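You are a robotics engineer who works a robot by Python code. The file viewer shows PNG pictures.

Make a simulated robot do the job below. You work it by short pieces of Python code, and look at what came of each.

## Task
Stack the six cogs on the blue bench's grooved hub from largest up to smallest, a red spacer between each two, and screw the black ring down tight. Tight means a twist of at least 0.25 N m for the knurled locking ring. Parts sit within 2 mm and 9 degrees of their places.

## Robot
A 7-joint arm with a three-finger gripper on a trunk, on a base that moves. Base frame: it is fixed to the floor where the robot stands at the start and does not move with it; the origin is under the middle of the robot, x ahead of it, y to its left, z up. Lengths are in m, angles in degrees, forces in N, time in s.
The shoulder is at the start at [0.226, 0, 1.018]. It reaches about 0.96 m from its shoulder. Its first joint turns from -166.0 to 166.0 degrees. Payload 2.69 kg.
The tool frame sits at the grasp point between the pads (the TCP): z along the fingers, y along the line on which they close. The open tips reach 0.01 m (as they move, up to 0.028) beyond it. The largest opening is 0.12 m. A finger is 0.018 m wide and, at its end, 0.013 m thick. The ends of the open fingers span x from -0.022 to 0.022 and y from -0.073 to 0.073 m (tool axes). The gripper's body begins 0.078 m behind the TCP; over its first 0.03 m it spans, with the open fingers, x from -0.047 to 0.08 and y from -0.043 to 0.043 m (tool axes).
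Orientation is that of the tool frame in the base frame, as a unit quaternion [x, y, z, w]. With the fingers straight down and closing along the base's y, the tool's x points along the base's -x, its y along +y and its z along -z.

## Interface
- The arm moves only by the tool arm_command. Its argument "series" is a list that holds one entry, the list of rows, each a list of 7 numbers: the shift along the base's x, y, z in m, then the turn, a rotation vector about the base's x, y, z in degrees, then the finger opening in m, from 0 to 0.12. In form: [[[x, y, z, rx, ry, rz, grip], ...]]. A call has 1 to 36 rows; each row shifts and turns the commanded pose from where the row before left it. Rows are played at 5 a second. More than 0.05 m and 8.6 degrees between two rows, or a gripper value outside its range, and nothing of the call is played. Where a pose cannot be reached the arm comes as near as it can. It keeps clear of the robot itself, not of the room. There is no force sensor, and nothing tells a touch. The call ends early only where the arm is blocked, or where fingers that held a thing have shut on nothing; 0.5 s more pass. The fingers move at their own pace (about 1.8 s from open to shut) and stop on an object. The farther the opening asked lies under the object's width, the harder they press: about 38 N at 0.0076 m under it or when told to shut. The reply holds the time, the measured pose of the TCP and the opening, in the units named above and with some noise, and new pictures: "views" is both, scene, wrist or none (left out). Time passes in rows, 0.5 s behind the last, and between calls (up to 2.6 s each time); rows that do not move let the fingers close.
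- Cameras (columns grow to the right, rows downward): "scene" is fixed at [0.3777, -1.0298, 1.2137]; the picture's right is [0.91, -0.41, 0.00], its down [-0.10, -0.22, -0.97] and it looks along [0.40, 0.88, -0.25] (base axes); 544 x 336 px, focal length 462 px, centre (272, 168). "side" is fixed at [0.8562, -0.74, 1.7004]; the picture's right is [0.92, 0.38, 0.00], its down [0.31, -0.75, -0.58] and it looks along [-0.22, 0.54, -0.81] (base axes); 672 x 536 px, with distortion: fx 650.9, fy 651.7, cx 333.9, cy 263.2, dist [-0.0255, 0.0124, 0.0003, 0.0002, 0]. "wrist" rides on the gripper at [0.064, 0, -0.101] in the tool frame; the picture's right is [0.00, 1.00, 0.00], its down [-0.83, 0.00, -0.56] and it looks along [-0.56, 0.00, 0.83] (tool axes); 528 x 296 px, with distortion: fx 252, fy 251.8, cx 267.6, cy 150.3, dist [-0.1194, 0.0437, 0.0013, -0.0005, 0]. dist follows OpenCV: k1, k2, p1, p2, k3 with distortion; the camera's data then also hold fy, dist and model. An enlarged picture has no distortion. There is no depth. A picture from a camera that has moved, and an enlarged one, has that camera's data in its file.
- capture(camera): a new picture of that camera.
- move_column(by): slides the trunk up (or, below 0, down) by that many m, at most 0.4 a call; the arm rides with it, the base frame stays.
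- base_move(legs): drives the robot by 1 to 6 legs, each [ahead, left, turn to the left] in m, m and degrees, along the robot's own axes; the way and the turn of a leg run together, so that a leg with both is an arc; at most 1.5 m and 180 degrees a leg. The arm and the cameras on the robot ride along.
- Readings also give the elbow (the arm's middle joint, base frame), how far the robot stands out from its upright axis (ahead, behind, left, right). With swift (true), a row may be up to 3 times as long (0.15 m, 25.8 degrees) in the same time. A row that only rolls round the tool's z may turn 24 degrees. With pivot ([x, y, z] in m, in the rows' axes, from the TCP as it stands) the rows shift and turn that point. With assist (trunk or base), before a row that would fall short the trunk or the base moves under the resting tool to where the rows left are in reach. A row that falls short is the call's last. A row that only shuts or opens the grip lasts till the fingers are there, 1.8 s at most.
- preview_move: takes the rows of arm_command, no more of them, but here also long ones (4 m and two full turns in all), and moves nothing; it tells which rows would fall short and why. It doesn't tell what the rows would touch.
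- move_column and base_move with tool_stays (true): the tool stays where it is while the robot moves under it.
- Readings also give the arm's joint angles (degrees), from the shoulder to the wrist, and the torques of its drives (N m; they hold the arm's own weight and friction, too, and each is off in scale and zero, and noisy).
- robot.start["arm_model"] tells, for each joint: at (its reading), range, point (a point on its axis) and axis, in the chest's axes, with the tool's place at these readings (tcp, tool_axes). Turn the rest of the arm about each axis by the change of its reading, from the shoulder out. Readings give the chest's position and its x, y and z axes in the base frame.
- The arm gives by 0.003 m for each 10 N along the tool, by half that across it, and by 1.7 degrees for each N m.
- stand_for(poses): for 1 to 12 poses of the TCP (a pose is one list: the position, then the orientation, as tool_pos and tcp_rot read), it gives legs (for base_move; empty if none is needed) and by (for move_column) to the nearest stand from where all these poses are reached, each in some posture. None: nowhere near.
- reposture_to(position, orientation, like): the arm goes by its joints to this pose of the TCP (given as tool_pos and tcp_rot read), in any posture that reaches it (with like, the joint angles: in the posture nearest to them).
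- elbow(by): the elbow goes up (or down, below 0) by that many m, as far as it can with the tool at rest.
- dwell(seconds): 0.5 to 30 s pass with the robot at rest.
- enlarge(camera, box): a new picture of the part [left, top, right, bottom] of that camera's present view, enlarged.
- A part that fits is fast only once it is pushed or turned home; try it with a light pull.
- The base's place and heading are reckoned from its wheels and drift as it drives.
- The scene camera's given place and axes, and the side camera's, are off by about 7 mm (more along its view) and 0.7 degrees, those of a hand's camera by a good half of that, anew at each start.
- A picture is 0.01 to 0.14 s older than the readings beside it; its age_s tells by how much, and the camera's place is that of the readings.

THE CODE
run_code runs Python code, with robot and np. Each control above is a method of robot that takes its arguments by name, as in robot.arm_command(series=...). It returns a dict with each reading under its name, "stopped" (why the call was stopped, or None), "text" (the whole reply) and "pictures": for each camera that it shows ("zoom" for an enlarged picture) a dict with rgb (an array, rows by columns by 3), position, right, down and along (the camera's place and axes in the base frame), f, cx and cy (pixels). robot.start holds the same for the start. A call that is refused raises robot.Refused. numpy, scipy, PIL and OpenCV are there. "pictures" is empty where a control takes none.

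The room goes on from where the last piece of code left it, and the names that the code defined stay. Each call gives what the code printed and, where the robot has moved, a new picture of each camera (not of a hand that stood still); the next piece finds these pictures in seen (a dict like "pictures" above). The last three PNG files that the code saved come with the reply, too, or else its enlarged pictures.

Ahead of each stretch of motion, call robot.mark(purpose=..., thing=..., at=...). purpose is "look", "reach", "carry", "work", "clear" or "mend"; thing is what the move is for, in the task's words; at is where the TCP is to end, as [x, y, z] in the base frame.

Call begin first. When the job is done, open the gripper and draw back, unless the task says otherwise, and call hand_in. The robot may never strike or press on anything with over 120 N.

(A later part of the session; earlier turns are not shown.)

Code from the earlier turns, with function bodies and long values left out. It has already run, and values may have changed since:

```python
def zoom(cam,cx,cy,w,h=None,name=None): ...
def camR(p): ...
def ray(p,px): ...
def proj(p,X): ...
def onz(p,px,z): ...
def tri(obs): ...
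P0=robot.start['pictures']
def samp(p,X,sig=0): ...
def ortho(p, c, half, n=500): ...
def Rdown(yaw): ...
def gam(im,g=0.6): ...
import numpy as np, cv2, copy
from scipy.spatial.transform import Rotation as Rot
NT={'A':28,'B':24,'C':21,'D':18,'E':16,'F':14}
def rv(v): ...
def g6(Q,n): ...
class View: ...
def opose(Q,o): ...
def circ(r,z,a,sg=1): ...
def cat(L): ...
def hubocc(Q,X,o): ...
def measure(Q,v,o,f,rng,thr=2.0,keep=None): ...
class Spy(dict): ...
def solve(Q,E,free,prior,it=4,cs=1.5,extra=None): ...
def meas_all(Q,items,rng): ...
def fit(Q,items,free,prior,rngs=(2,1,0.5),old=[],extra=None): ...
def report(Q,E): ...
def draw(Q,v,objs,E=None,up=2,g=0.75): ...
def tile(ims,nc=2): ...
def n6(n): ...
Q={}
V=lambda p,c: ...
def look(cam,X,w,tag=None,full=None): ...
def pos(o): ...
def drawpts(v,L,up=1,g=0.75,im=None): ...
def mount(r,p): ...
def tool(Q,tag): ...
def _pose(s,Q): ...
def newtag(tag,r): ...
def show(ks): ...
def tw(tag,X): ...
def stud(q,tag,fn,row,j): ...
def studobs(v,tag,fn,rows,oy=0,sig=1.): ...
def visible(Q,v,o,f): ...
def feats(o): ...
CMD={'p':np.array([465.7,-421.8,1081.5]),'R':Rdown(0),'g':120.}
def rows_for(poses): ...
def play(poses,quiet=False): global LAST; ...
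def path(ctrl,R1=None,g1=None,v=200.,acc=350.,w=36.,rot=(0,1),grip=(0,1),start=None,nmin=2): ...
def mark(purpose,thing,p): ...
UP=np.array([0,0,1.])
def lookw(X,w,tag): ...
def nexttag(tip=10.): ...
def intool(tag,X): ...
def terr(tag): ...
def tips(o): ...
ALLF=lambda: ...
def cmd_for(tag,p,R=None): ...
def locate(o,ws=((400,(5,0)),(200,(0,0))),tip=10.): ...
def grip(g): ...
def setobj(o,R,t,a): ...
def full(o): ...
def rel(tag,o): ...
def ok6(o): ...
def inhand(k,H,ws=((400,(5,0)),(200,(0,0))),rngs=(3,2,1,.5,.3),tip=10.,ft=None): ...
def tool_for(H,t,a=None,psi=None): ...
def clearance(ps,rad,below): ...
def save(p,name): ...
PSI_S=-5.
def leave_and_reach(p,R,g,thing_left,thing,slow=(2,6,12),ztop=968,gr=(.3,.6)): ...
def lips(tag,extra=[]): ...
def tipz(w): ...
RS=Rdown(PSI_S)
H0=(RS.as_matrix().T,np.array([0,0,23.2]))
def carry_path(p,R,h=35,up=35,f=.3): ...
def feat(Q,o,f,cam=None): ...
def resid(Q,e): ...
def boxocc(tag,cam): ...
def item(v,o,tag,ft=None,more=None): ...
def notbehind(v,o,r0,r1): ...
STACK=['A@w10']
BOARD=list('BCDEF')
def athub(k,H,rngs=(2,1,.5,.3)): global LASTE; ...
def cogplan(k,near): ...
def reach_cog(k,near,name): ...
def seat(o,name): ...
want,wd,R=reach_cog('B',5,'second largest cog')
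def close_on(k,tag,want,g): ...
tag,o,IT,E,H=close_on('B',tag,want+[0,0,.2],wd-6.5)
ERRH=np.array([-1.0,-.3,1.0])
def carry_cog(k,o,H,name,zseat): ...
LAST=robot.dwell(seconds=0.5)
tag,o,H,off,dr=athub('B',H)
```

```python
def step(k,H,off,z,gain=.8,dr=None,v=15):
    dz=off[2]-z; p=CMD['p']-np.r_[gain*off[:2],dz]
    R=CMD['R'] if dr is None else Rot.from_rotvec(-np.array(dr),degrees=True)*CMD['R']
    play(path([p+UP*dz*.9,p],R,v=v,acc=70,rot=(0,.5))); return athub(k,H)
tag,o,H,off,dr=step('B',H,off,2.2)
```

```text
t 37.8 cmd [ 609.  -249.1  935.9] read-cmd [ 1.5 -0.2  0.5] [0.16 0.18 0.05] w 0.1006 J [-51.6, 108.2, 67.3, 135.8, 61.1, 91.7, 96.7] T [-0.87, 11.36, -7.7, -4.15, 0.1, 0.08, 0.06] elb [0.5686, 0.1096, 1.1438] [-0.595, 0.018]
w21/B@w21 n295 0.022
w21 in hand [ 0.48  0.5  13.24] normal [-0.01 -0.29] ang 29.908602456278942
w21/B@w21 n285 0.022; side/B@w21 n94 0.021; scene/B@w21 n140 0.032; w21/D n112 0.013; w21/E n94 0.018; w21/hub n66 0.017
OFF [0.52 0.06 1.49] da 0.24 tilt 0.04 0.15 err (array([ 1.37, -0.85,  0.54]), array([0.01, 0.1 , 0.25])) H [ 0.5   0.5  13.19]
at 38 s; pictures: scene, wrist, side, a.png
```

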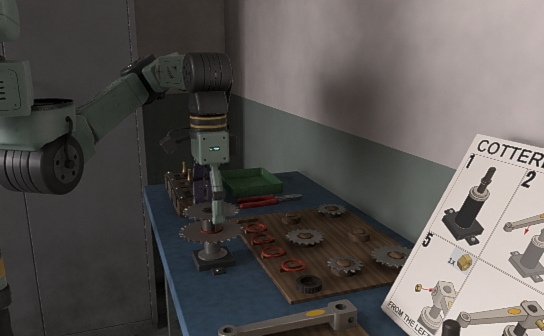

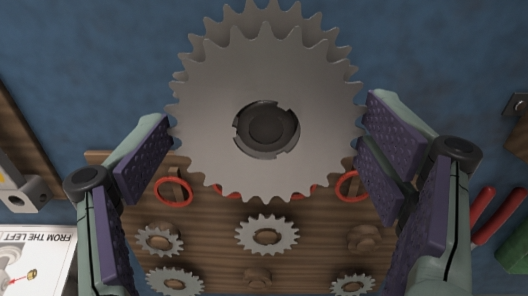

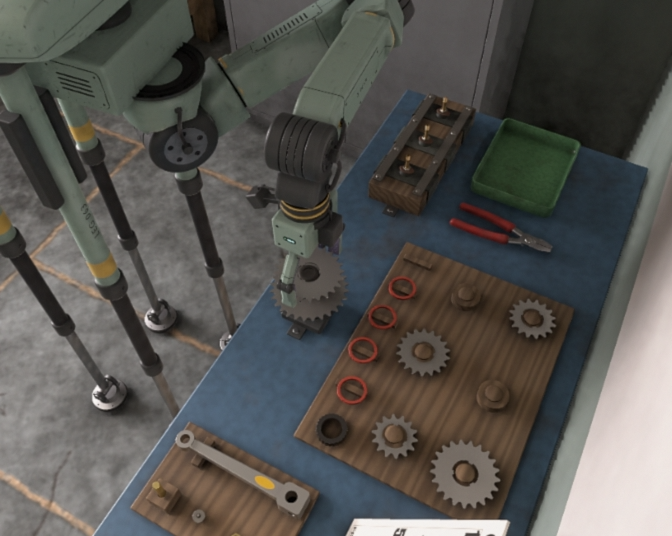

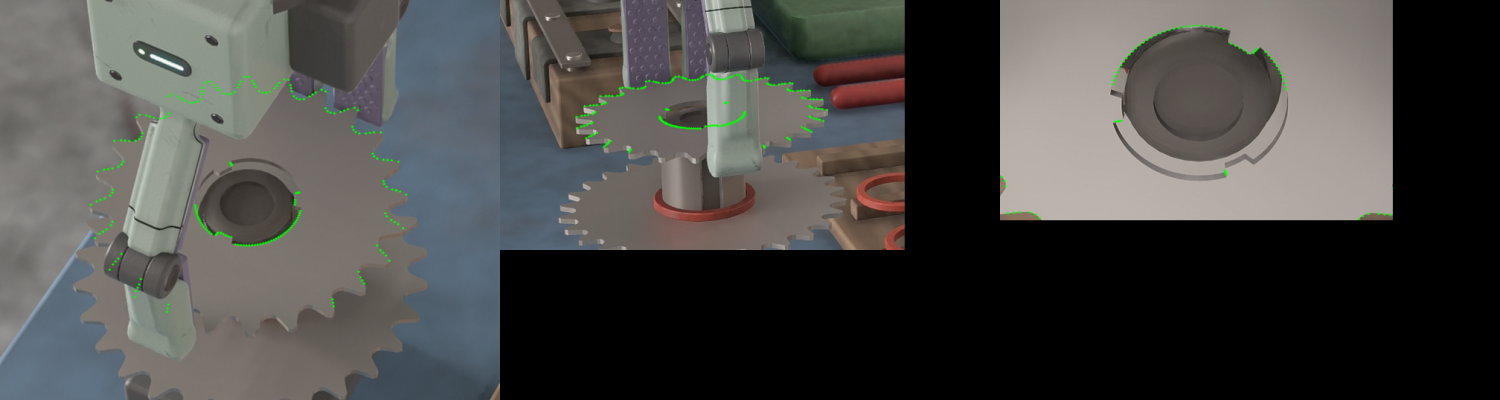

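```python
tag,o,H,off,dr=step('B',H,off,-8.5,gain=1.15,v=20)
```

```text
t 39.1 cmd [ 608.4 -249.2  925.9] read-cmd [1.2 0.1 0.6] [-0.09 -0.27 -0.18] w 0.1006 J [-51.7, 107.5, 68.3, 137.0, 62.6, 90.9, 96.6] T [-0.55, 11.52, -6.61, -2.77, -0.7, 0.49, 0.08] elb [0.5677, 0.1117, 1.1389] [-0.595, 0.018]
w22/B@w22 n265 0.022
w22 in hand [ 0.52  0.47 12.97] normal [ 5.3  -0.44] ang 29.924615778589875
w22/B@w22 n249 0.034; side/B@w22 n82 0.043; scene/B@w22 n102 0.318; w22/D n15 0.180; w22/E n18 0.285; w22/hub n38 0.188
OFF [-0.22 -0.28 -6.67] da -0.40 tilt -0.94 -5.77 err (array([ 1.1 , -1.  ,  2.17]), array([-0.36, -0.59, -0.25])) H [ 0.52  0.45 12.98]
at 39 s; pictures: scene, wrist, side, a.png
```

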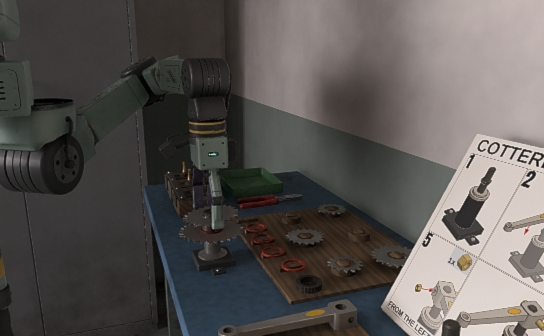

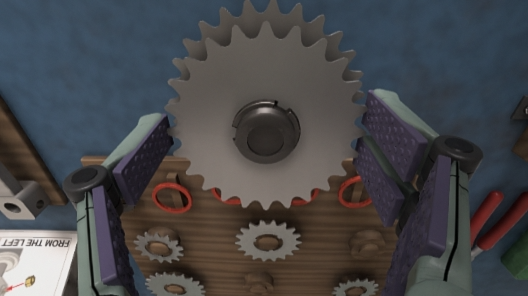

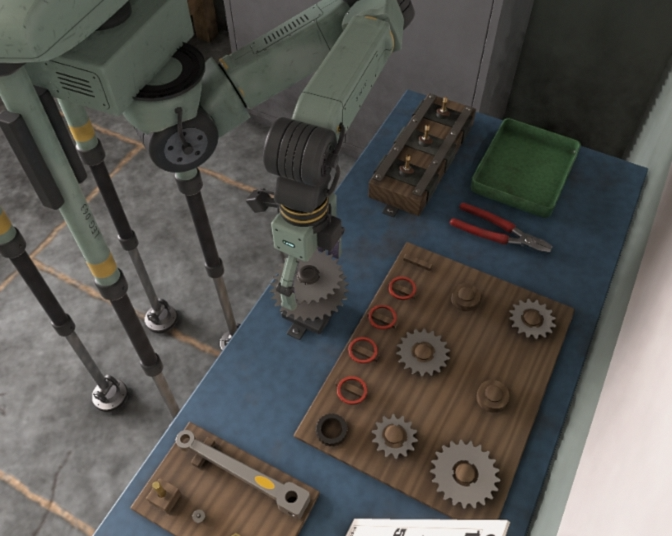

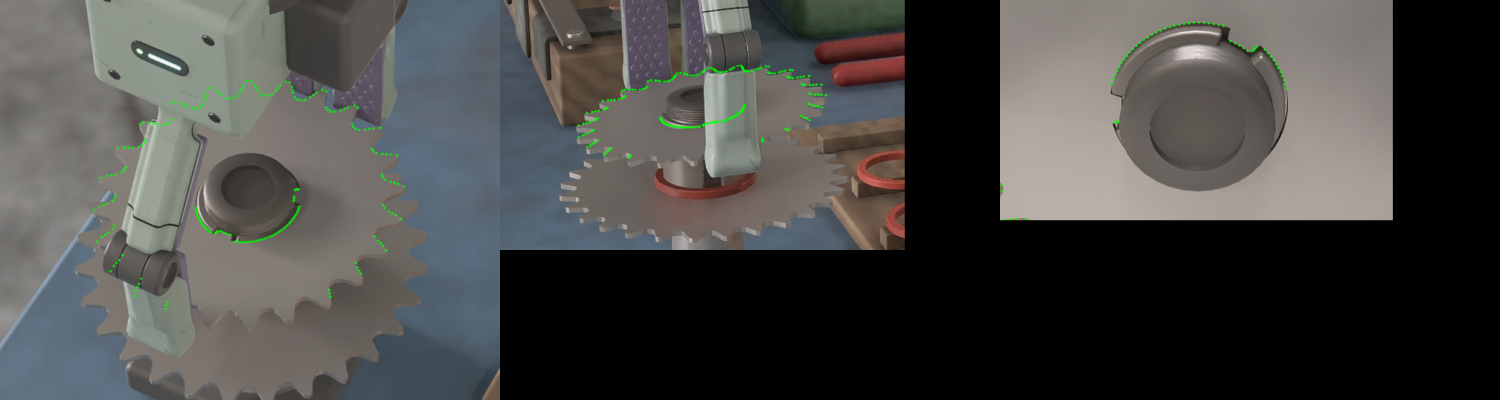

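```python
def refine(tag,o,k):
    pr={f'{tag}.{i}':(0,2 if i<3 else .3) for i in range(6)}
    ITs=[item(look('side',pos(o),112),o,tag),item(look('scene',pos(o)-UP*5,91),o,tag)]
    E,sd=fit(Q,ITs,ok6(o),{},(2,1.5,1,.5,.3)); report(Q,E); print(pos(o)-pos('hub'),[round(Q[a],2) for a in ok6(o)[3:]])
refine(tag,o,'B')
vh=lookw(pos(o)+UP*3,130,tag); vs=look('scene',pos(o),50); vd=look('side',pos(o),50)
save(draw(Q,vh,[],up=2.5,g=.6),'a.png'); save(draw(Q,vd,[],up=2,g=.6),'b.png')
```

```text
side/B@w22 n75 0.052; scene/B@w22 n96 0.165
[-0.19 -0.72 -6.24] [np.float64(-1.75), np.float64(-4.55), np.float64(25.16)]
at 39 s; pictures: a.png, b.png
```

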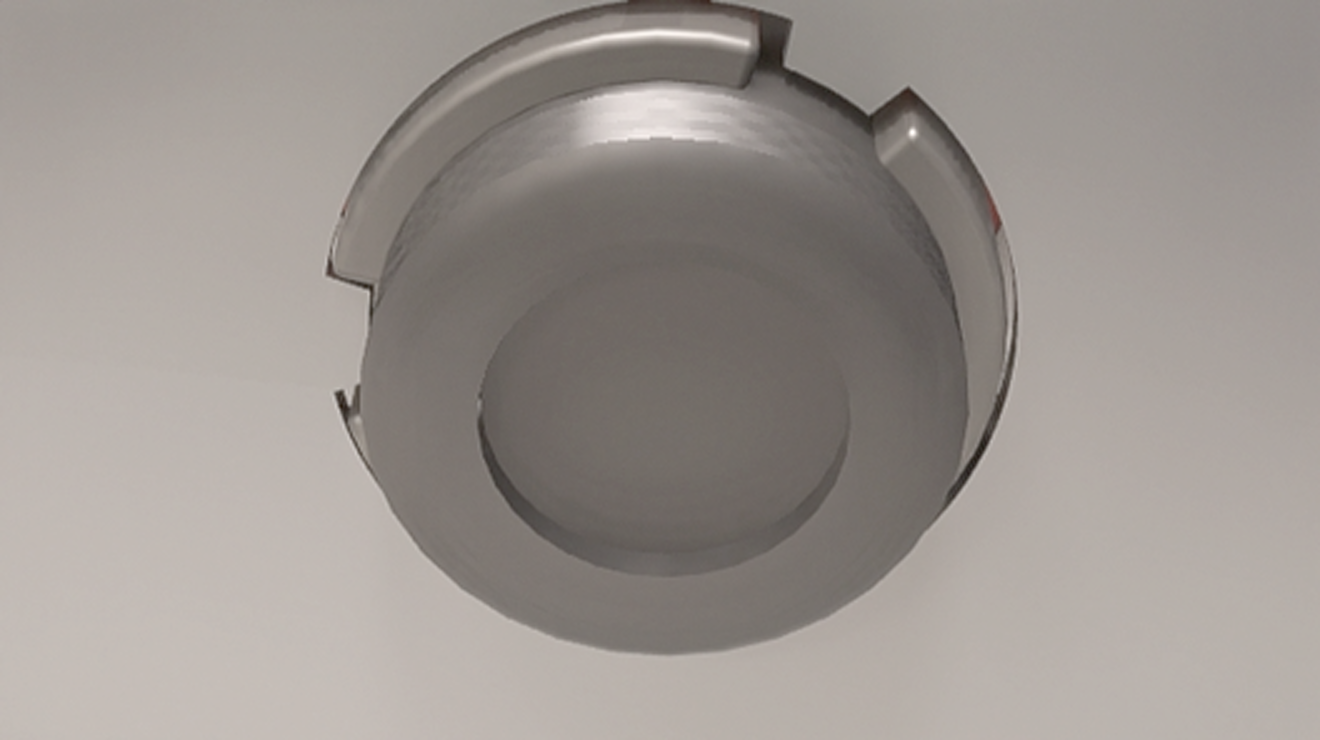

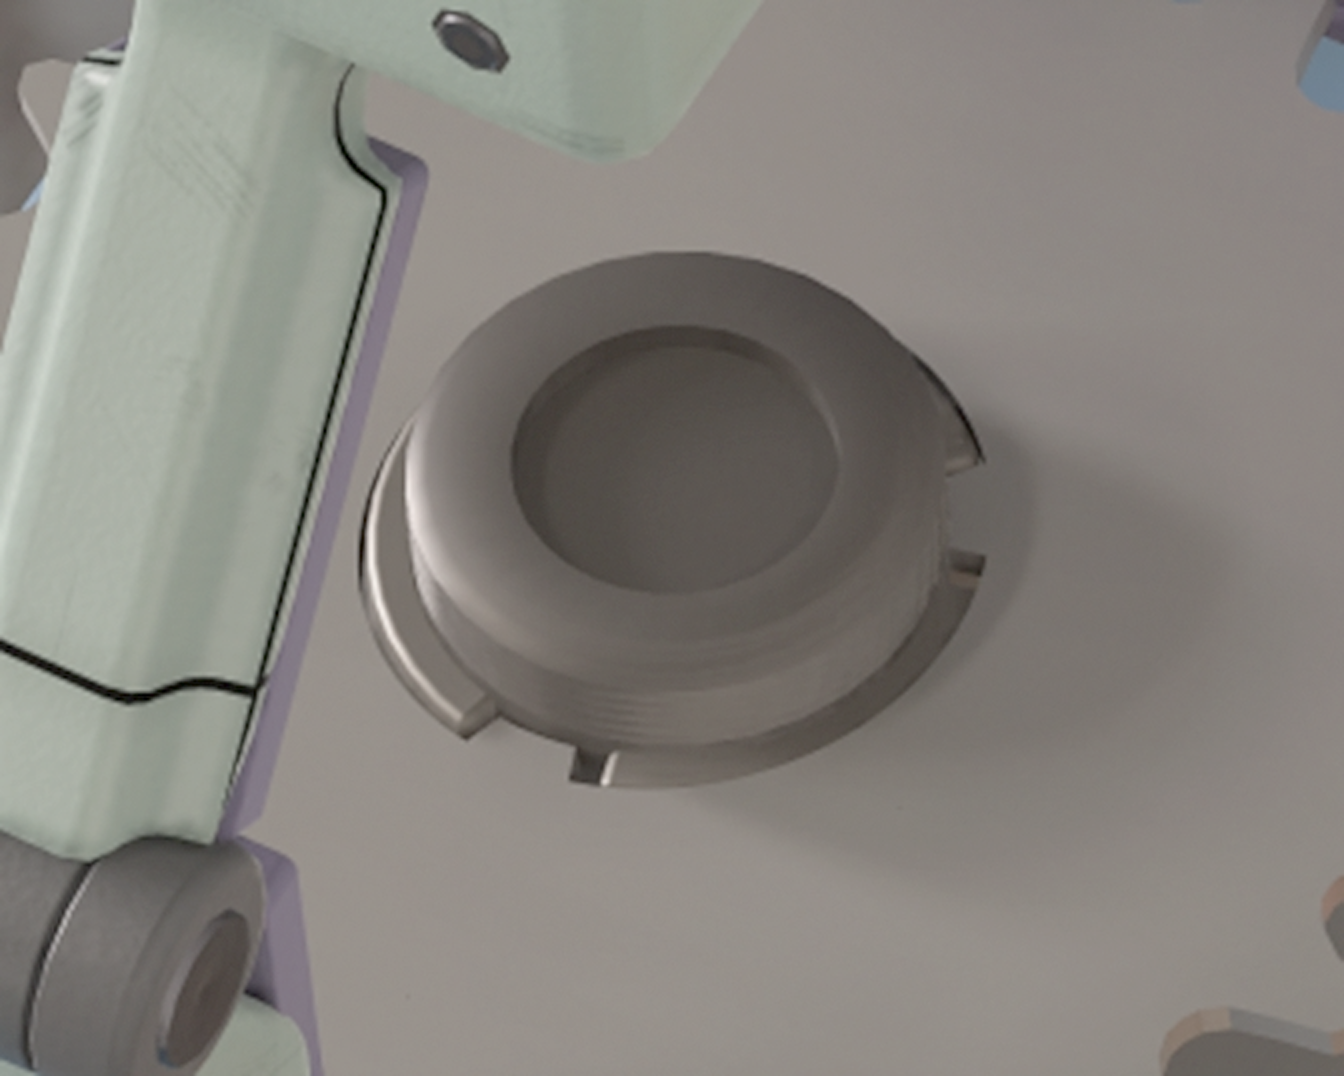

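```python
def athub(k,H,rngs=(3,2,1,.5,.3)):
    cog=k in NT; R0=Q[k+'.R'] if cog else 22
    ws=((min(400,R0*7),(4,0)),(150,(0,0))) if cog else ((170,(0,0)),)
    tag,o,IT,E,H=inhand(k,H,ws,rngs)
    IT=[item(i[0],o,tag) for i in IT]
    ITs=[item(look('side',pos(o),112),o,tag),item(look('scene',pos(o)-UP*5,91),o,tag)]
    pr={f'{tag}.{i}':(0,1.5 if i<3 else .2) for i in range(6)}
    ref=[]
    if not cog:
        v=lookw(pos(STACK[-1]),330,tag); ref.append(item(v,STACK[-1],tag,['teeth'],notbehind(v,o,0,25)))
    for b in BOARD:
        if b!=k: v=lookw(pos(b),130,tag); ref.append(item(v,b,tag,['teeth'],notbehind(v,o,0,R0+3)))
    v=IT[-1][0]; ref.append(item(v,'hub',tag,['rec','top'],notbehind(v,o,13.5 if cog else 16,R0+3)))
    best=None; Q0=dict(Q)
    for mode in (0,1):
        Q.update(Q0)
        if mode==0:
            fit(Q,ITs,ok6(o)[:3],{},(3,2,1)); R,p=tool(Q,tag); d=pos(o)-(p+R@H[1])
            for i in range(3): Q[f'{tag}.{i}']+=d[i]
        else:
            fit(Q,ref,n6(tag),pr,(3,2,1.5,1,.5)); R,p=tool(Q,tag); setobj(o,R@H[0],p+R@H[1],0)
        E,sd=fit(Q,IT+ITs+ref,ok6(o)+n6(tag),pr,(1.5,1,.5,.3))
        sc=sum((abs(resid(Q,e))<1).sum() for e in E)
        if best is None or sc>best[0]: best=(sc,dict(Q),E)
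    Q.update(best[1]); E=best[2]; report(Q,E); H=rel(tag,o)
    off=pos(o)-pos('hub'); da=(Q[o+'.a']-Q['hub.a']+60)%120-60 if cog else 0
    print('OFF',off,'da %.2f tilt %.2f %.2f'%(da,Q[o+'.tx'],Q[o+'.ty']),'err',terr(tag),'H',H[1])
    save(tile([draw(Q,i[0],[o],up=1) for i in ITs+IT[-1:]],3),'a.png')
    global LASTE; LASTE=E
    return tag,o,H,off,np.array([Q[o+'.tx'],Q[o+'.ty'],da])
tag,o,H,off,dr=athub('B',H)
```

```text
w23/B@w23 n271 0.020
w23 in hand [ 0.51  0.47 12.97] normal [ 5.28 -0.44] ang 29.920694358283903
w23/B@w23 n255 0.030; side/B@w23 n83 0.021; scene/B@w23 n132 0.046; w23/D n110 0.012; w23/E n48 0.019; w23/hub n110 0.035
OFF [-0.54  0.26 -7.53] da -0.25 tilt -0.65 -5.39 err (array([ 0.85, -0.5 ,  1.32]), array([-0.21, -0.22, -0.15])) H [ 0.51  0.46 13.  ]
at 39 s; pictures: a.png
```

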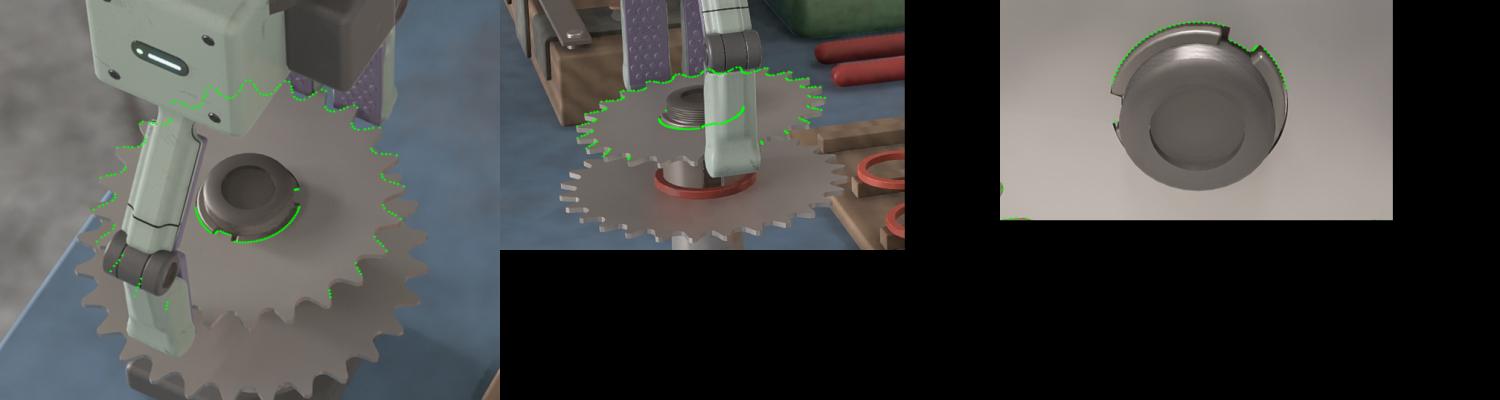

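```python
def about(H,dc,drv,n,p0=None,R0=None):
    """rows that shift the held part's centre by dc and turn about it"""
    p0=CMD['p'] if p0 is None else p0; R0=CMD['R'] if R0 is None else R0; c=p0+R0.apply(H[1]); out=[]
    for i in range(1,n+1):
        R=Rot.from_rotvec(np.array(drv,float)*i/n,degrees=True)*R0; out.append((c+np.array(dc,float)*i/n-R.apply(H[1]),R,CMD['g']))
    return out
a=about(H,[.5,-.15,.7],[0,0,0],1); b=about(H,[0,0,-.7],[.5,4.8,0],3,*a[-1][:2])
mark('mend','second largest cog',b[-1][0]); play(a+b)
tag,o,H,off,dr=athub('B',H)
```

```text
t 40.2 cmd [ 610.  -249.5  925.8] read-cmd [ 1.3  0.9 -0.4] [ 0.07 -0.39 -0.31] w 0.1006 J [-50.3, 106.8, 70.2, 133.8, 59.8, 92.6, 98.4] T [-1.02, 12.0, -8.15, -2.99, -0.11, -0.01, 0.02] elb [0.5831, 0.1095, 1.1334] [-0.595, 0.018]
w24/B@w24 n273 0.025
w24 in hand [ 0.53  0.47 12.97] normal [ 5.35 -0.4 ] ang 29.90691703389433
w24/B@w24 n260 0.033; side/B@w24 n77 0.042; scene/B@w24 n122 0.027; w24/D n112 0.016; w24/hub n114 0.035
OFF [-0.29  0.18 -8.26] da -0.33 tilt 0.07 -0.87 err (array([ 0.58, -0.49,  0.57]), array([ 0.01, -0.39, -0.21])) H [ 0.54  0.47 12.96]
at 40 s; pictures: scene, wrist, side, a.png
```

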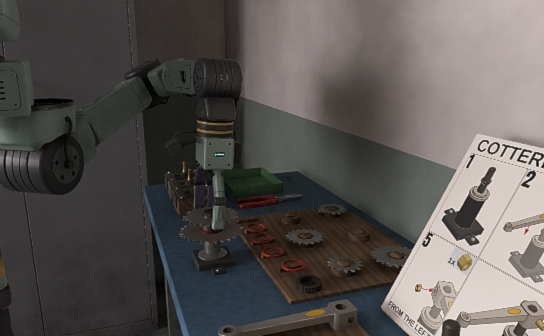

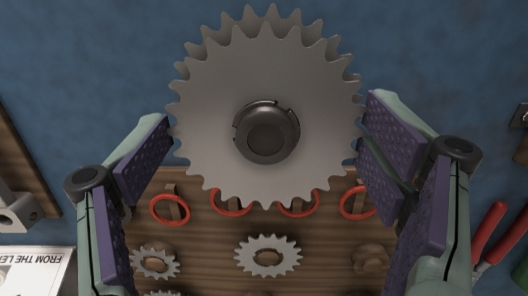

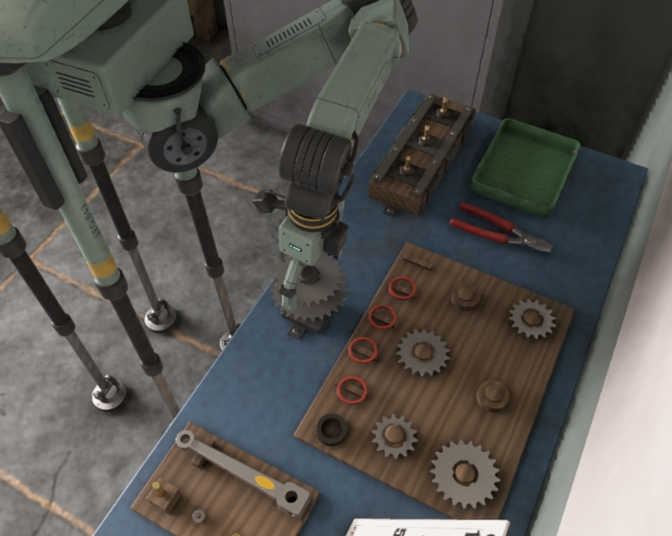

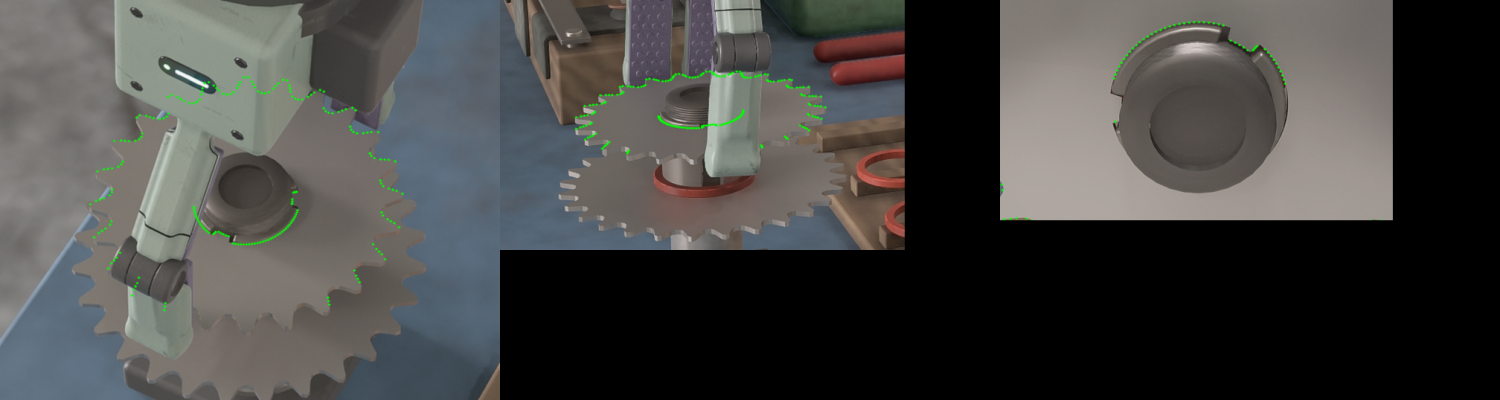

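```python
mark('carry','second largest cog',CMD['p']-UP*21.7)
tag,o,H,off,dr=step('B',H,off,-30.0,gain=1.,v=28)
```

```text
t 41.7 cmd [ 610.3 -249.7  904.1] read-cmd [0.2 0.5 0.1] [ 0.2  -0.17 -0.2 ] w 0.1006 J [-50.0, 105.5, 73.4, 135.2, 62.8, 90.9, 97.9] T [-0.2, 12.23, -7.67, -1.91, -0.76, 0.08, 0.05] elb [0.5803, 0.1128, 1.1242] [-0.595, 0.018]
w25/B@w25 n243 0.031
w25 in hand [ 0.51  0.51 13.01] normal [ 5.36 -0.42] ang 29.910547720553815
w25/B@w25 n226 0.039; side/B@w25 n78 0.028; scene/B@w25 n109 0.038; w25/D n109 0.015; w25/hub n52 0.020
OFF [ -0.35   0.01 -30.42] da -0.29 tilt 0.19 -0.67 err (array([ 0.31, -0.5 ,  0.11]), array([ 0.08, -0.18, -0.17])) H [ 0.57  0.48 12.94]
at 42 s; pictures: scene, wrist, side, a.png
```

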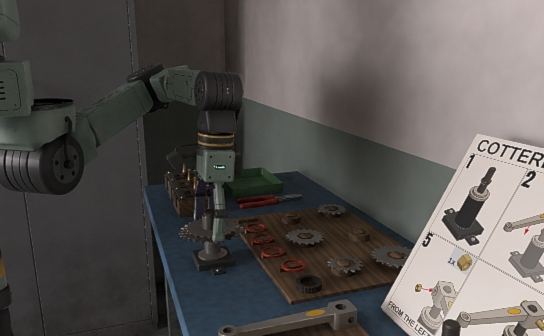

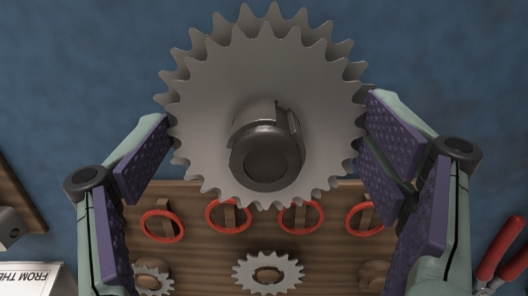

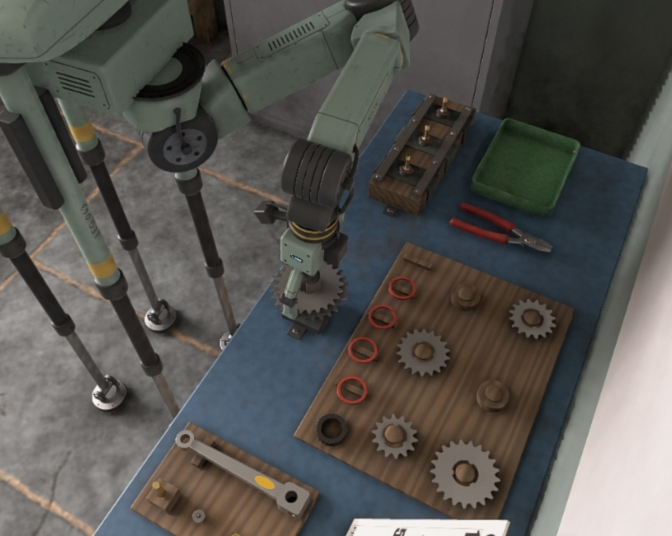

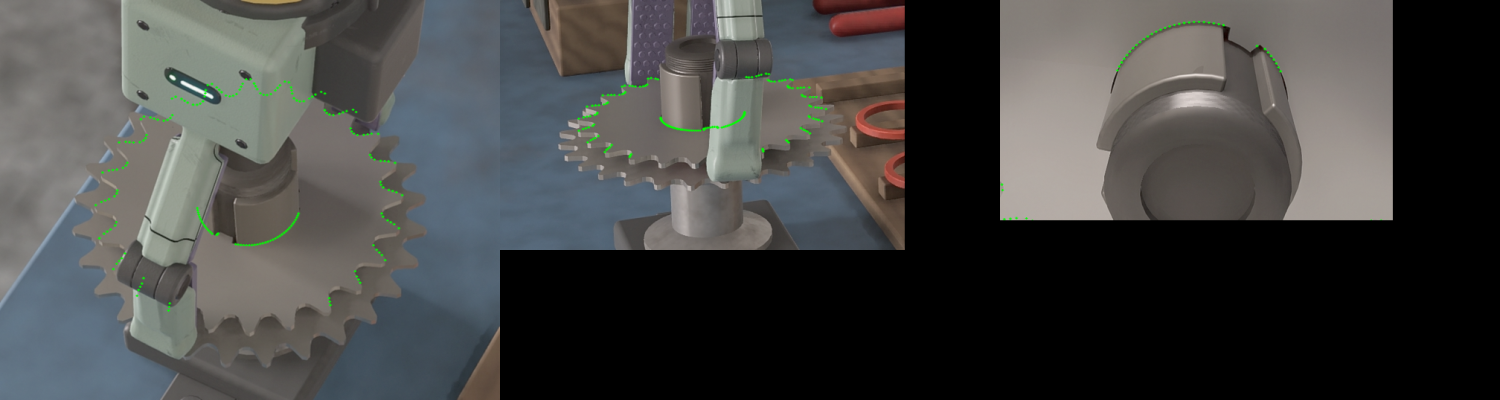

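```python
WS=np.array([0,.3,23.2])
def reach_sp(k,err):
    p=pos(k)-RS.apply(WS)-err; p0=CMD['p']
    ps=path([np.r_[p0[:2],948],np.r_[p0[:2],976],np.r_[p[:2],960],p+UP*25,p],RS,50.5,v=180,acc=280,rot=(.15,.8),grip=(.2,.55))
    print(len(ps),clearance(ps,25,28)); mark('reach','red spacer',p); play(ps)
def locate_sp(k):
    tag=nexttag(27.5)
    IT=[item(lookw(pos(k),170,tag),k,tag)]+[item(lookw(pos(b),200,tag),b,tag) for b in BOARD]
    E,sd=fit(Q,IT,n6(tag),{f'{tag}.{i}':(0,2 if i<3 else .2) for i in range(6)},(3,2,1,.5,.3)); report(Q,E); print('err',terr(tag),'in tool',intool(tag,pos(k))); return tag
mark('clear','second largest cog',CMD['p']); grip(110)
reach_sp('s4',np.array([0,0,0.]))
seat(o,'b.png')
tag=locate_sp('s4')
```

```text
t 42.3 cmd [ 610.3 -249.7  904.1] read-cmd [-0.8  0.2 -0.8] [-0.25  0.08 -0.3 ] w 0.1098 J [-50.3, 105.1, 73.4, 135.5, 62.8, 90.7, 98.1] T [-1.02, 11.98, -7.89, -3.01, -0.11, -0.02, 0.08] elb [0.5796, 0.1087, 1.1205] [-0.595, 0.018]
12 9.5
t 45.1 cmd [ 732.  -167.6  863.3] read-cmd [-1.4 -1.5  1.2] [ 0.    0.   -0.16] w 0.0502 J [-57.5, 97.0, 80.6, 123.1, 78.9, 93.9, 118.6] T [-0.53, 14.62, -9.5, -1.18, 0.14, -0.09, 0.0] elb [0.5573, 0.1462, 1.0669] [-0.595, 0.018]
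side/B@hub n130 0.019; scene/B@hub n86 0.034
SEATED B@hub [ -0.11   0.12 -32.02] [np.float64(0.09), np.float64(-0.03), np.float64(24.91)]
w26/s4 n148 0.042; w26/C n69 0.045; w26/D n76 0.039; w26/E n56 0.026; w26/F n40 0.028
err (array([-2.05, -1.71,  0.96]), array([-0.2 , -0.04, -0.18])) in tool [-1.86  2.28 24.15]
at 45 s; pictures: scene, wrist, side, b.png
```

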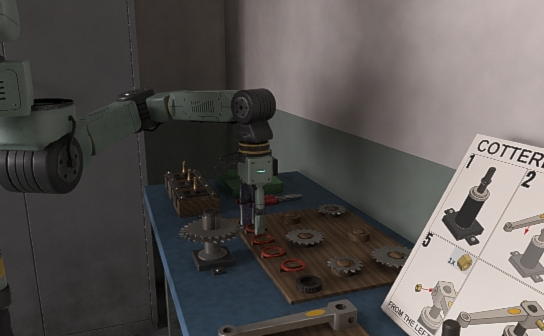

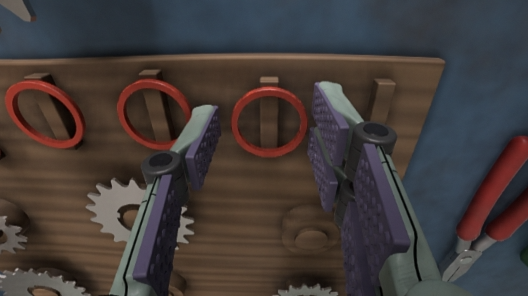

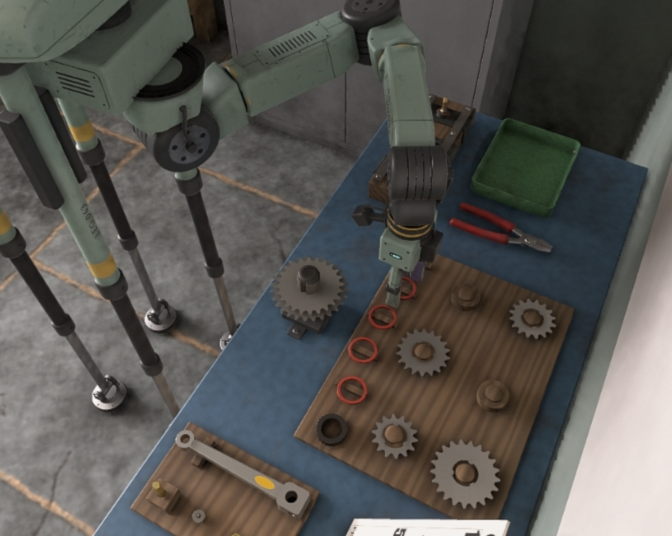

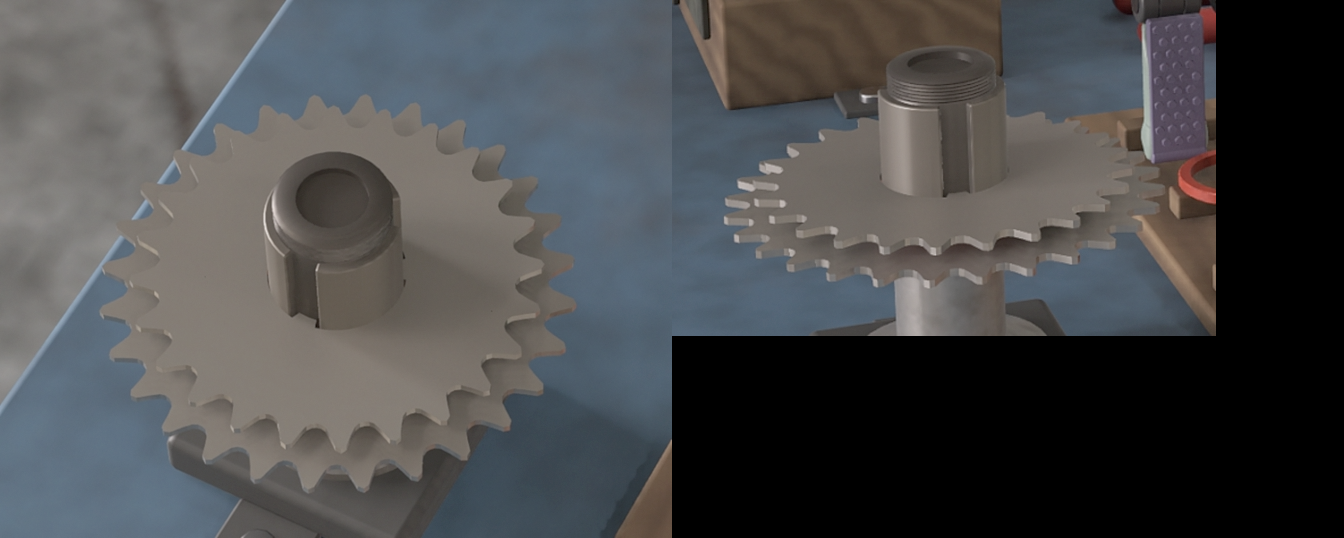

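```python
tag,o,IT,E,H=close_on('s4',tag,WS,36.5)
assert 0.039<LAST['gripper_width']<0.043 and np.linalg.norm(H[1]-WS)<2 and abs(H[0][:2,2]).max()<0.05
def carry_sp(k,H,zseat,err=np.array([-.3,-.5,.8])):
    p,R=tool_for((H0[0],H[1]),pos('hub')+UP*2.5,psi=PSI_S); p=p-err; ps=carry_path(p,R,32,60,.1); print(len(ps),clearance(ps,30,28))
    P=np.array([q for q,_,_ in ps]); d=np.linalg.norm(P[:,:2]-pos('hub')[:2],axis=1); print('min dist below cogs',d[P[:,2]-28<Q['hub.z']-8].min())
    mark('carry','red spacer',p+UP*(zseat-2.5)); play(ps); return athub(k,H)
tag,o,H,off,dr=carry_sp('s4',H,-28)
```

```text
t 46.2 cmd [ 734.  -165.8  862.3] read-cmd [-2.  -0.6  0.2] [ 0.    0.   -0.16] w 0.0414 J [-57.6, 96.9, 80.8, 122.6, 79.2, 93.9, 119.1] T [-0.66, 14.65, -9.24, -1.39, 0.09, -0.01, 0.07] elb [0.5559, 0.1492, 1.0666] [-0.595, 0.018]
w27/s4@w27 n145 0.043
w27 in hand [ 1.16  0.41 22.6 ] normal [-0.62 -0.15] ang 5.185249882051626
12 19.9
min dist below cogs 146.39747948490051
t 49.0 cmd [ 610.8 -249.6  946. ] read-cmd [-1.3 -0.2 -0.1] [-0.    0.   -0.16] w 0.0414 J [-51.4, 108.4, 66.0, 135.0, 60.2, 92.8, 96.7] T [-1.42, 11.44, -7.7, -3.61, 0.09, -0.09, 0.03] elb [0.5706, 0.1077, 1.1448] [-0.595, 0.018]
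w28/s4@w28 n142 0.061
w28 in hand [ 0.92  0.41 23.05] normal [ 0.86 -0.14] ang 5.183714780357112
w28/s4@w28 n133 0.069; side/s4@w28 n66 0.046; scene/s4@w28 n60 0.131; w28/B@hub n93 0.041; w28/D n113 0.015; w28/E n36 0.034; w28/F n5 0.058; w28/hub n114 0.033
OFF [ 0.54 -0.39  1.25] da 0.00 tilt 0.55 -0.05 err (array([ 0.04, -0.85,  0.02]), array([-0.2 , -0.02, -0.14])) H [ 0.96  0.47 23.07]
at 49 s; pictures: scene, wrist, side, a.png
```

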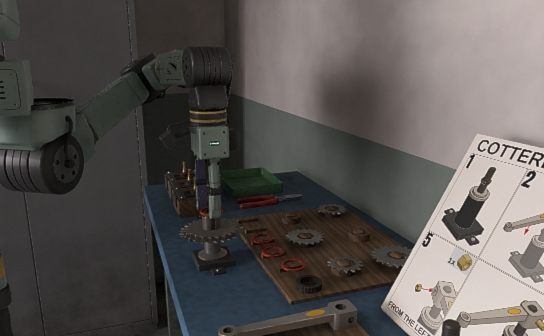

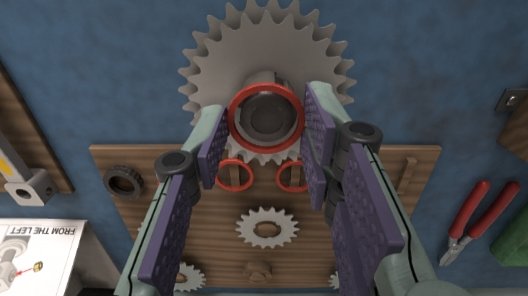

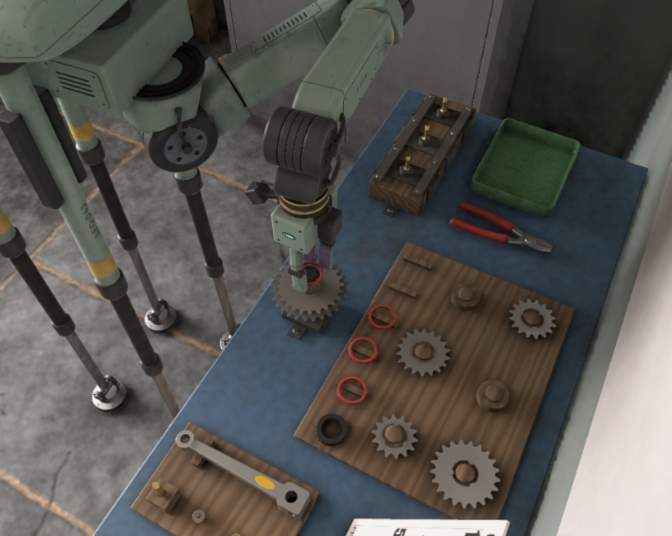

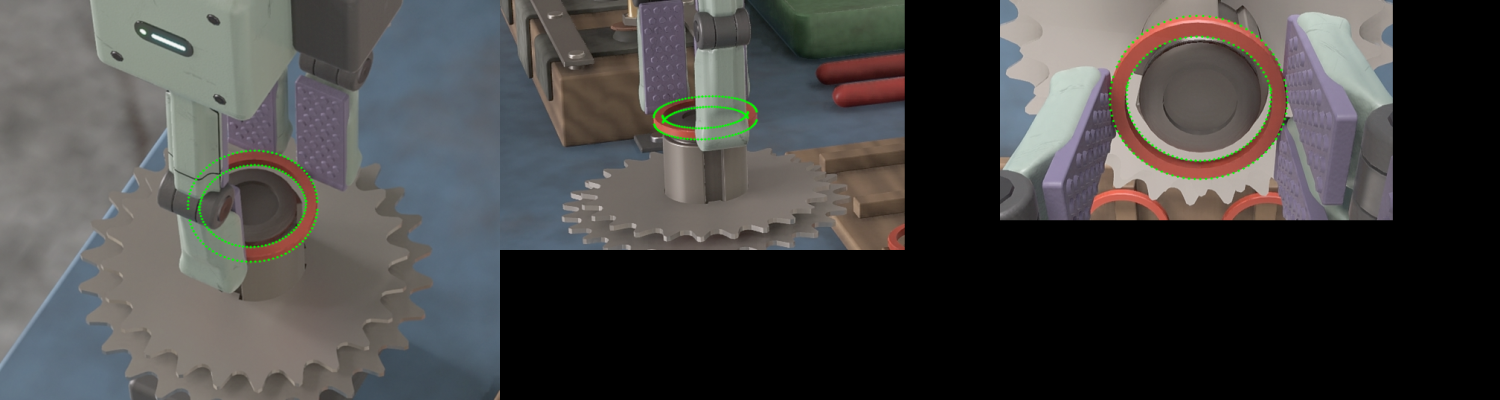

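```python
tag,o,H,off,dr=step('s4',H,off,-2.2,gain=.9)
if np.linalg.norm(off[:2])<.6:
    tag,o,H,off,dr=step('s4',H,off,-7.5,gain=.8)
```

```text
t 49.7 cmd [ 610.3 -249.2  942.6] read-cmd [ 0.7 -0.6 -0.7] [-0.    0.   -0.16] w 0.0414 J [-51.4, 108.2, 66.5, 135.3, 60.6, 92.5, 96.6] T [-0.24, 11.26, -7.47, -3.43, 0.11, -0.07, -0.01] elb [0.5733, 0.1107, 1.1432] [-0.595, 0.018]
w29/s4@w29 n124 0.059
w29 in hand [ 1.11  0.45 22.59] normal [-1.43 -0.38] ang 5.193760947036121
w29/s4@w29 n117 0.079; side/s4@w29 n53 0.071; scene/s4@w29 n47 0.091; w29/B@hub n105 0.042; w29/D n112 0.016; w29/E n43 0.065; w29/F n6 0.076; w29/hub n102 0.030
OFF [ 0.68 -0.27 -2.36] da 0.00 tilt -0.62 0.38 err (array([ 0.64, -1.04, -0.17]), array([-0.21, -0.01, -0.17])) H [ 0.94  0.43 23.03]
at 50 s; pictures: scene, wrist, side, a.png
```

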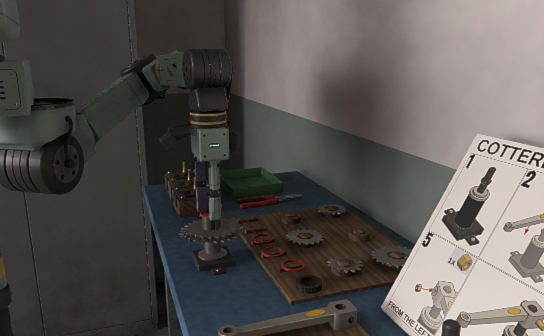

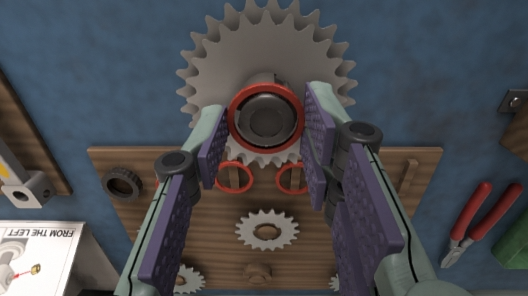

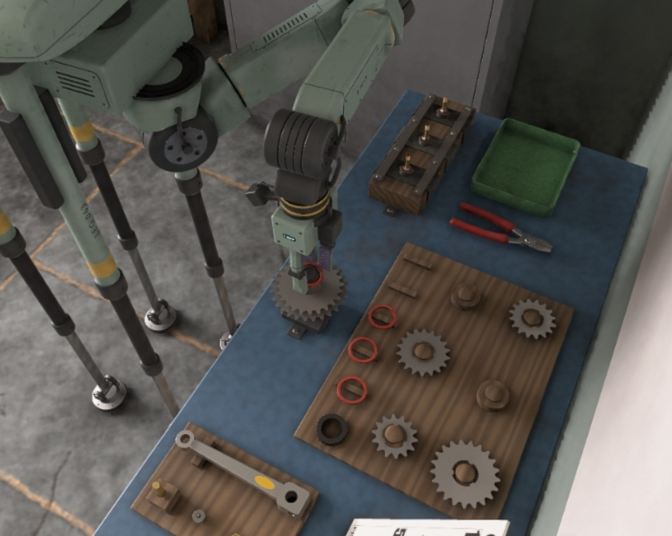

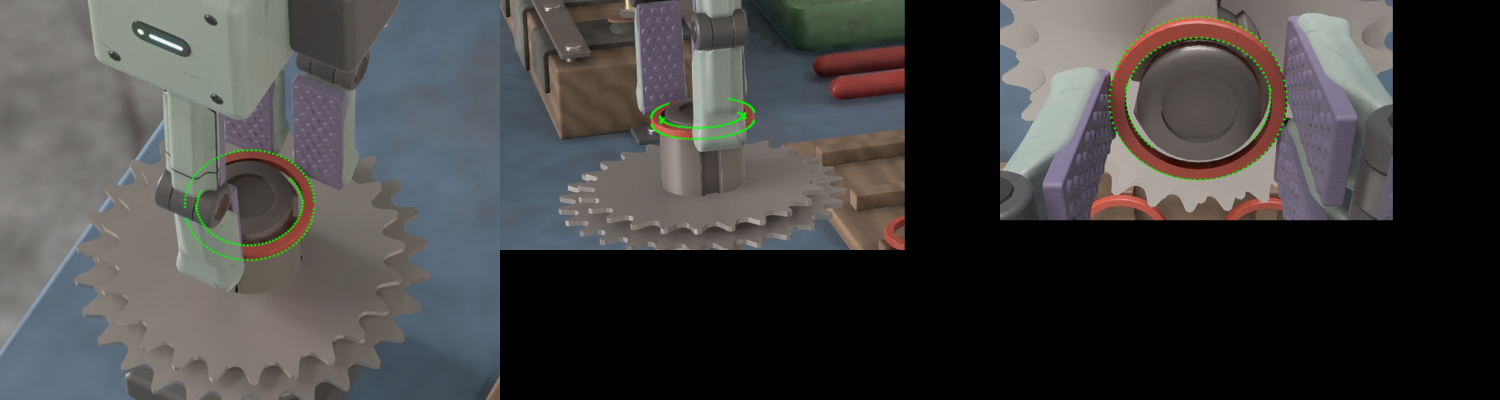

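```python
p=CMD['p']-np.r_[off[:2],0]
play([(p-UP*z,CMD['R'],CMD['g']) for z in(.3,1.3,3,4.6)])
tag,o,H,off,dr=athub('s4',H)
```

```text
t 50.9 cmd [ 609.6 -249.   938. ] read-cmd [ 0.7 -0.4 -1.1] [-0.    0.   -0.16] w 0.0414 J [-51.4, 107.9, 66.9, 135.9, 61.2, 92.1, 96.4] T [-0.6, 11.25, -7.31, -3.49, 0.16, -0.1, 0.0] elb [0.5718, 0.1089, 1.1427] [-0.595, 0.018]
w30/s4@w30 n91 0.033
w30 in hand [ 0.88  0.41 23.34] normal [-0.27 -0.33] ang 5.189397030801821
w30/s4@w30 n79 0.044; side/s4@w30 n49 0.070; scene/s4@w30 n47 0.107; w30/B@hub n110 0.038; w30/D n112 0.016; w30/E n42 0.029; w30/F n5 0.011; w30/hub n111 0.021
OFF [-0.44  0.09 -6.9 ] da 0.00 tilt -0.29 0.11 err (array([ 0.13, -0.97,  0.22]), array([-0.22, -0.02, -0.19])) H [ 0.88  0.46 23.37]
at 51 s; pictures: scene, wrist, side, a.png
```

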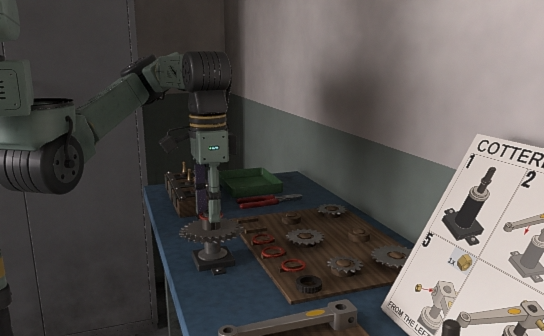

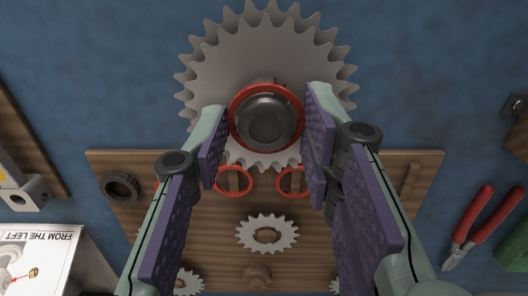

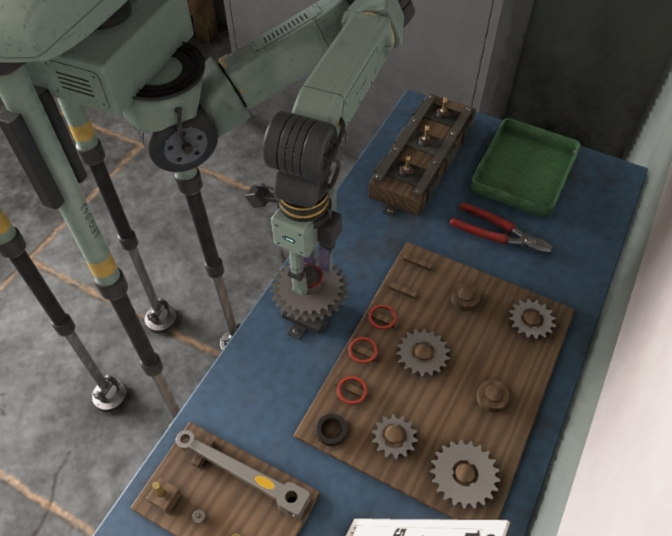

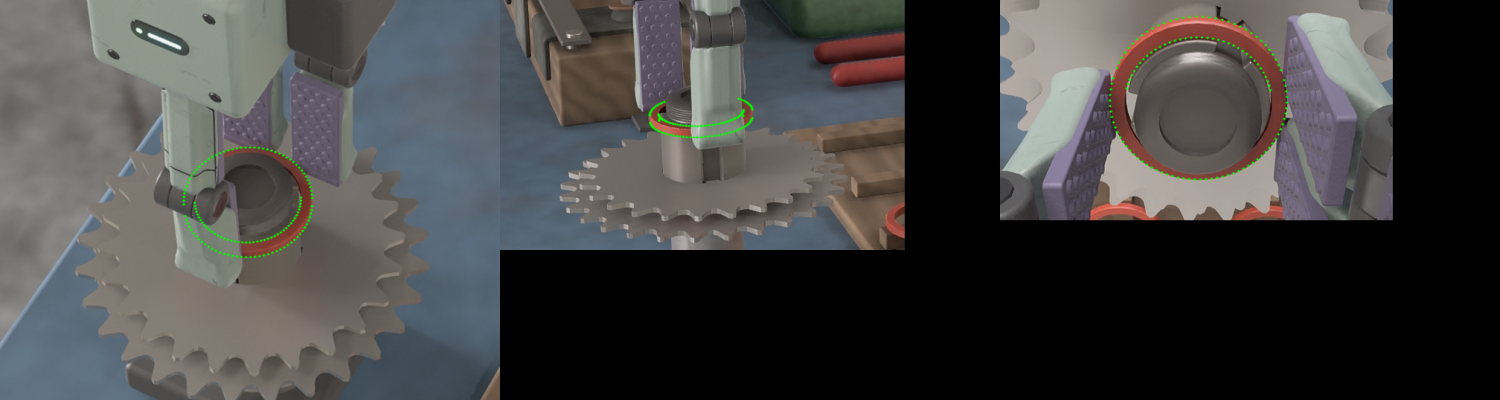

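```python
print('poster foot',onz(View(P0['scene'],'scene').pic(Q),(380,307),0.82))
tag,o,H,off,dr=step('s4',H,off,-26.8,gain=.8,v=28)
assert off[2]<-25.5 and abs(dr).max()<3
def reach_cog(k,near,name,err=np.array([-1.2,-.8,.5])):
    psi,wd,yo=cogplan(k,near); R=Rdown(psi); zt=tipz(wd-1.8)-4.5
    want=np.array([0,yo,zt]); p=pos(k)-R.apply(want)-err
    p0=CMD['p']; ps=path([np.r_[p0[:2],952],np.r_[p0[:2],978],np.r_[p[:2],945],p+UP*20,p],R,wd+10,v=190,acc=300,rot=(.2,.88),grip=(0,.6))
    print(len(ps),clearance(ps,40,26)); mark('reach',name,p); play(ps); return want,wd,R
mark('clear','red spacer',CMD['p']); grip(50)
want,wd,R=reach_cog('C',40,'third largest cog')
seat(o,'b.png')
tag,IT,E=locate('C',((330,(4,0)),(170,(0,0)))); print(want)
```

```text
poster foot [[ 0.8  -0.51  0.82]]
t 52.1 cmd [ 610.  -249.   918.1] read-cmd [ 1.4  0.1 -1.5] [-0.11  0.   -0.27] w 0.0414 J [-51.7, 107.3, 70.1, 137.4, 63.8, 89.8, 96.3] T [-0.51, 11.5, -6.15, -3.22, 0.31, 0.16, -0.05] elb [0.5709, 0.111, 1.1385] [-0.595, 0.018]
w31/s4@w31 n56 0.027
w31 in hand [ 0.98  0.39 22.87] normal [0.59 0.12] ang 5.216171095612071
w31/s4@w31 n56 0.038; side/s4@w31 n45 0.069; scene/s4@w31 n47 0.143; w31/B@hub n103 0.044; w31/D n112 0.020; w31/E n19 0.243; w31/F n4 0.008; w31/hub n102 0.033
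OFF [  0.16   0.35 -26.68] da 0.00 tilt -0.09 -0.16 err (array([ 0.41, -0.53,  0.26]), array([-0.32,  0.  , -0.2 ])) H [ 0.89  0.4  23.29]
t 52.7 cmd [ 610.  -249.   918.1] read-cmd [ 1.3  1.2 -1.1] [-0.    0.   -0.16] w 0.0495 J [-51.7, 107.3, 70.2, 137.4, 63.9, 89.9, 96.3] T [-0.09, 12.13, -6.66, -2.65, 0.08, -0.09, -0.07] elb [0.5709, 0.111, 1.1385] [-0.595, 0.018]
16 19.6
t 56.4 cmd [ 906.6 -416.4  861. ] read-cmd [ 0.8 -2.2  0.7] [ 0.15 -0.07 -0.  ] w 0.099 J [-6.5, 101.9, 95.5, 65.4, 76.9, 90.1, 81.2] T [-0.71, 23.84, -8.65, -1.45, 0.12, -0.08, 0.06] elb [0.6933, -0.1285, 1.0901] [-0.595, 0.018]
side/s4@hub n48 0.040; scene/s4@hub n41 0.049
SEATED s4@hub [ -0.1    0.51 -28.67] [np.float64(-0.84), np.float64(-0.15)]
w32/C n351 0.016
w32 err (array([ 0.17, -2.38,  1.42]), array([ 0.01, -0.13,  0.14])) C in tool [ 0.05  2.88 17.96]
[ 0.    0.77 17.05]
at 56 s; pictures: scene, wrist, side, a.png, b.png
```

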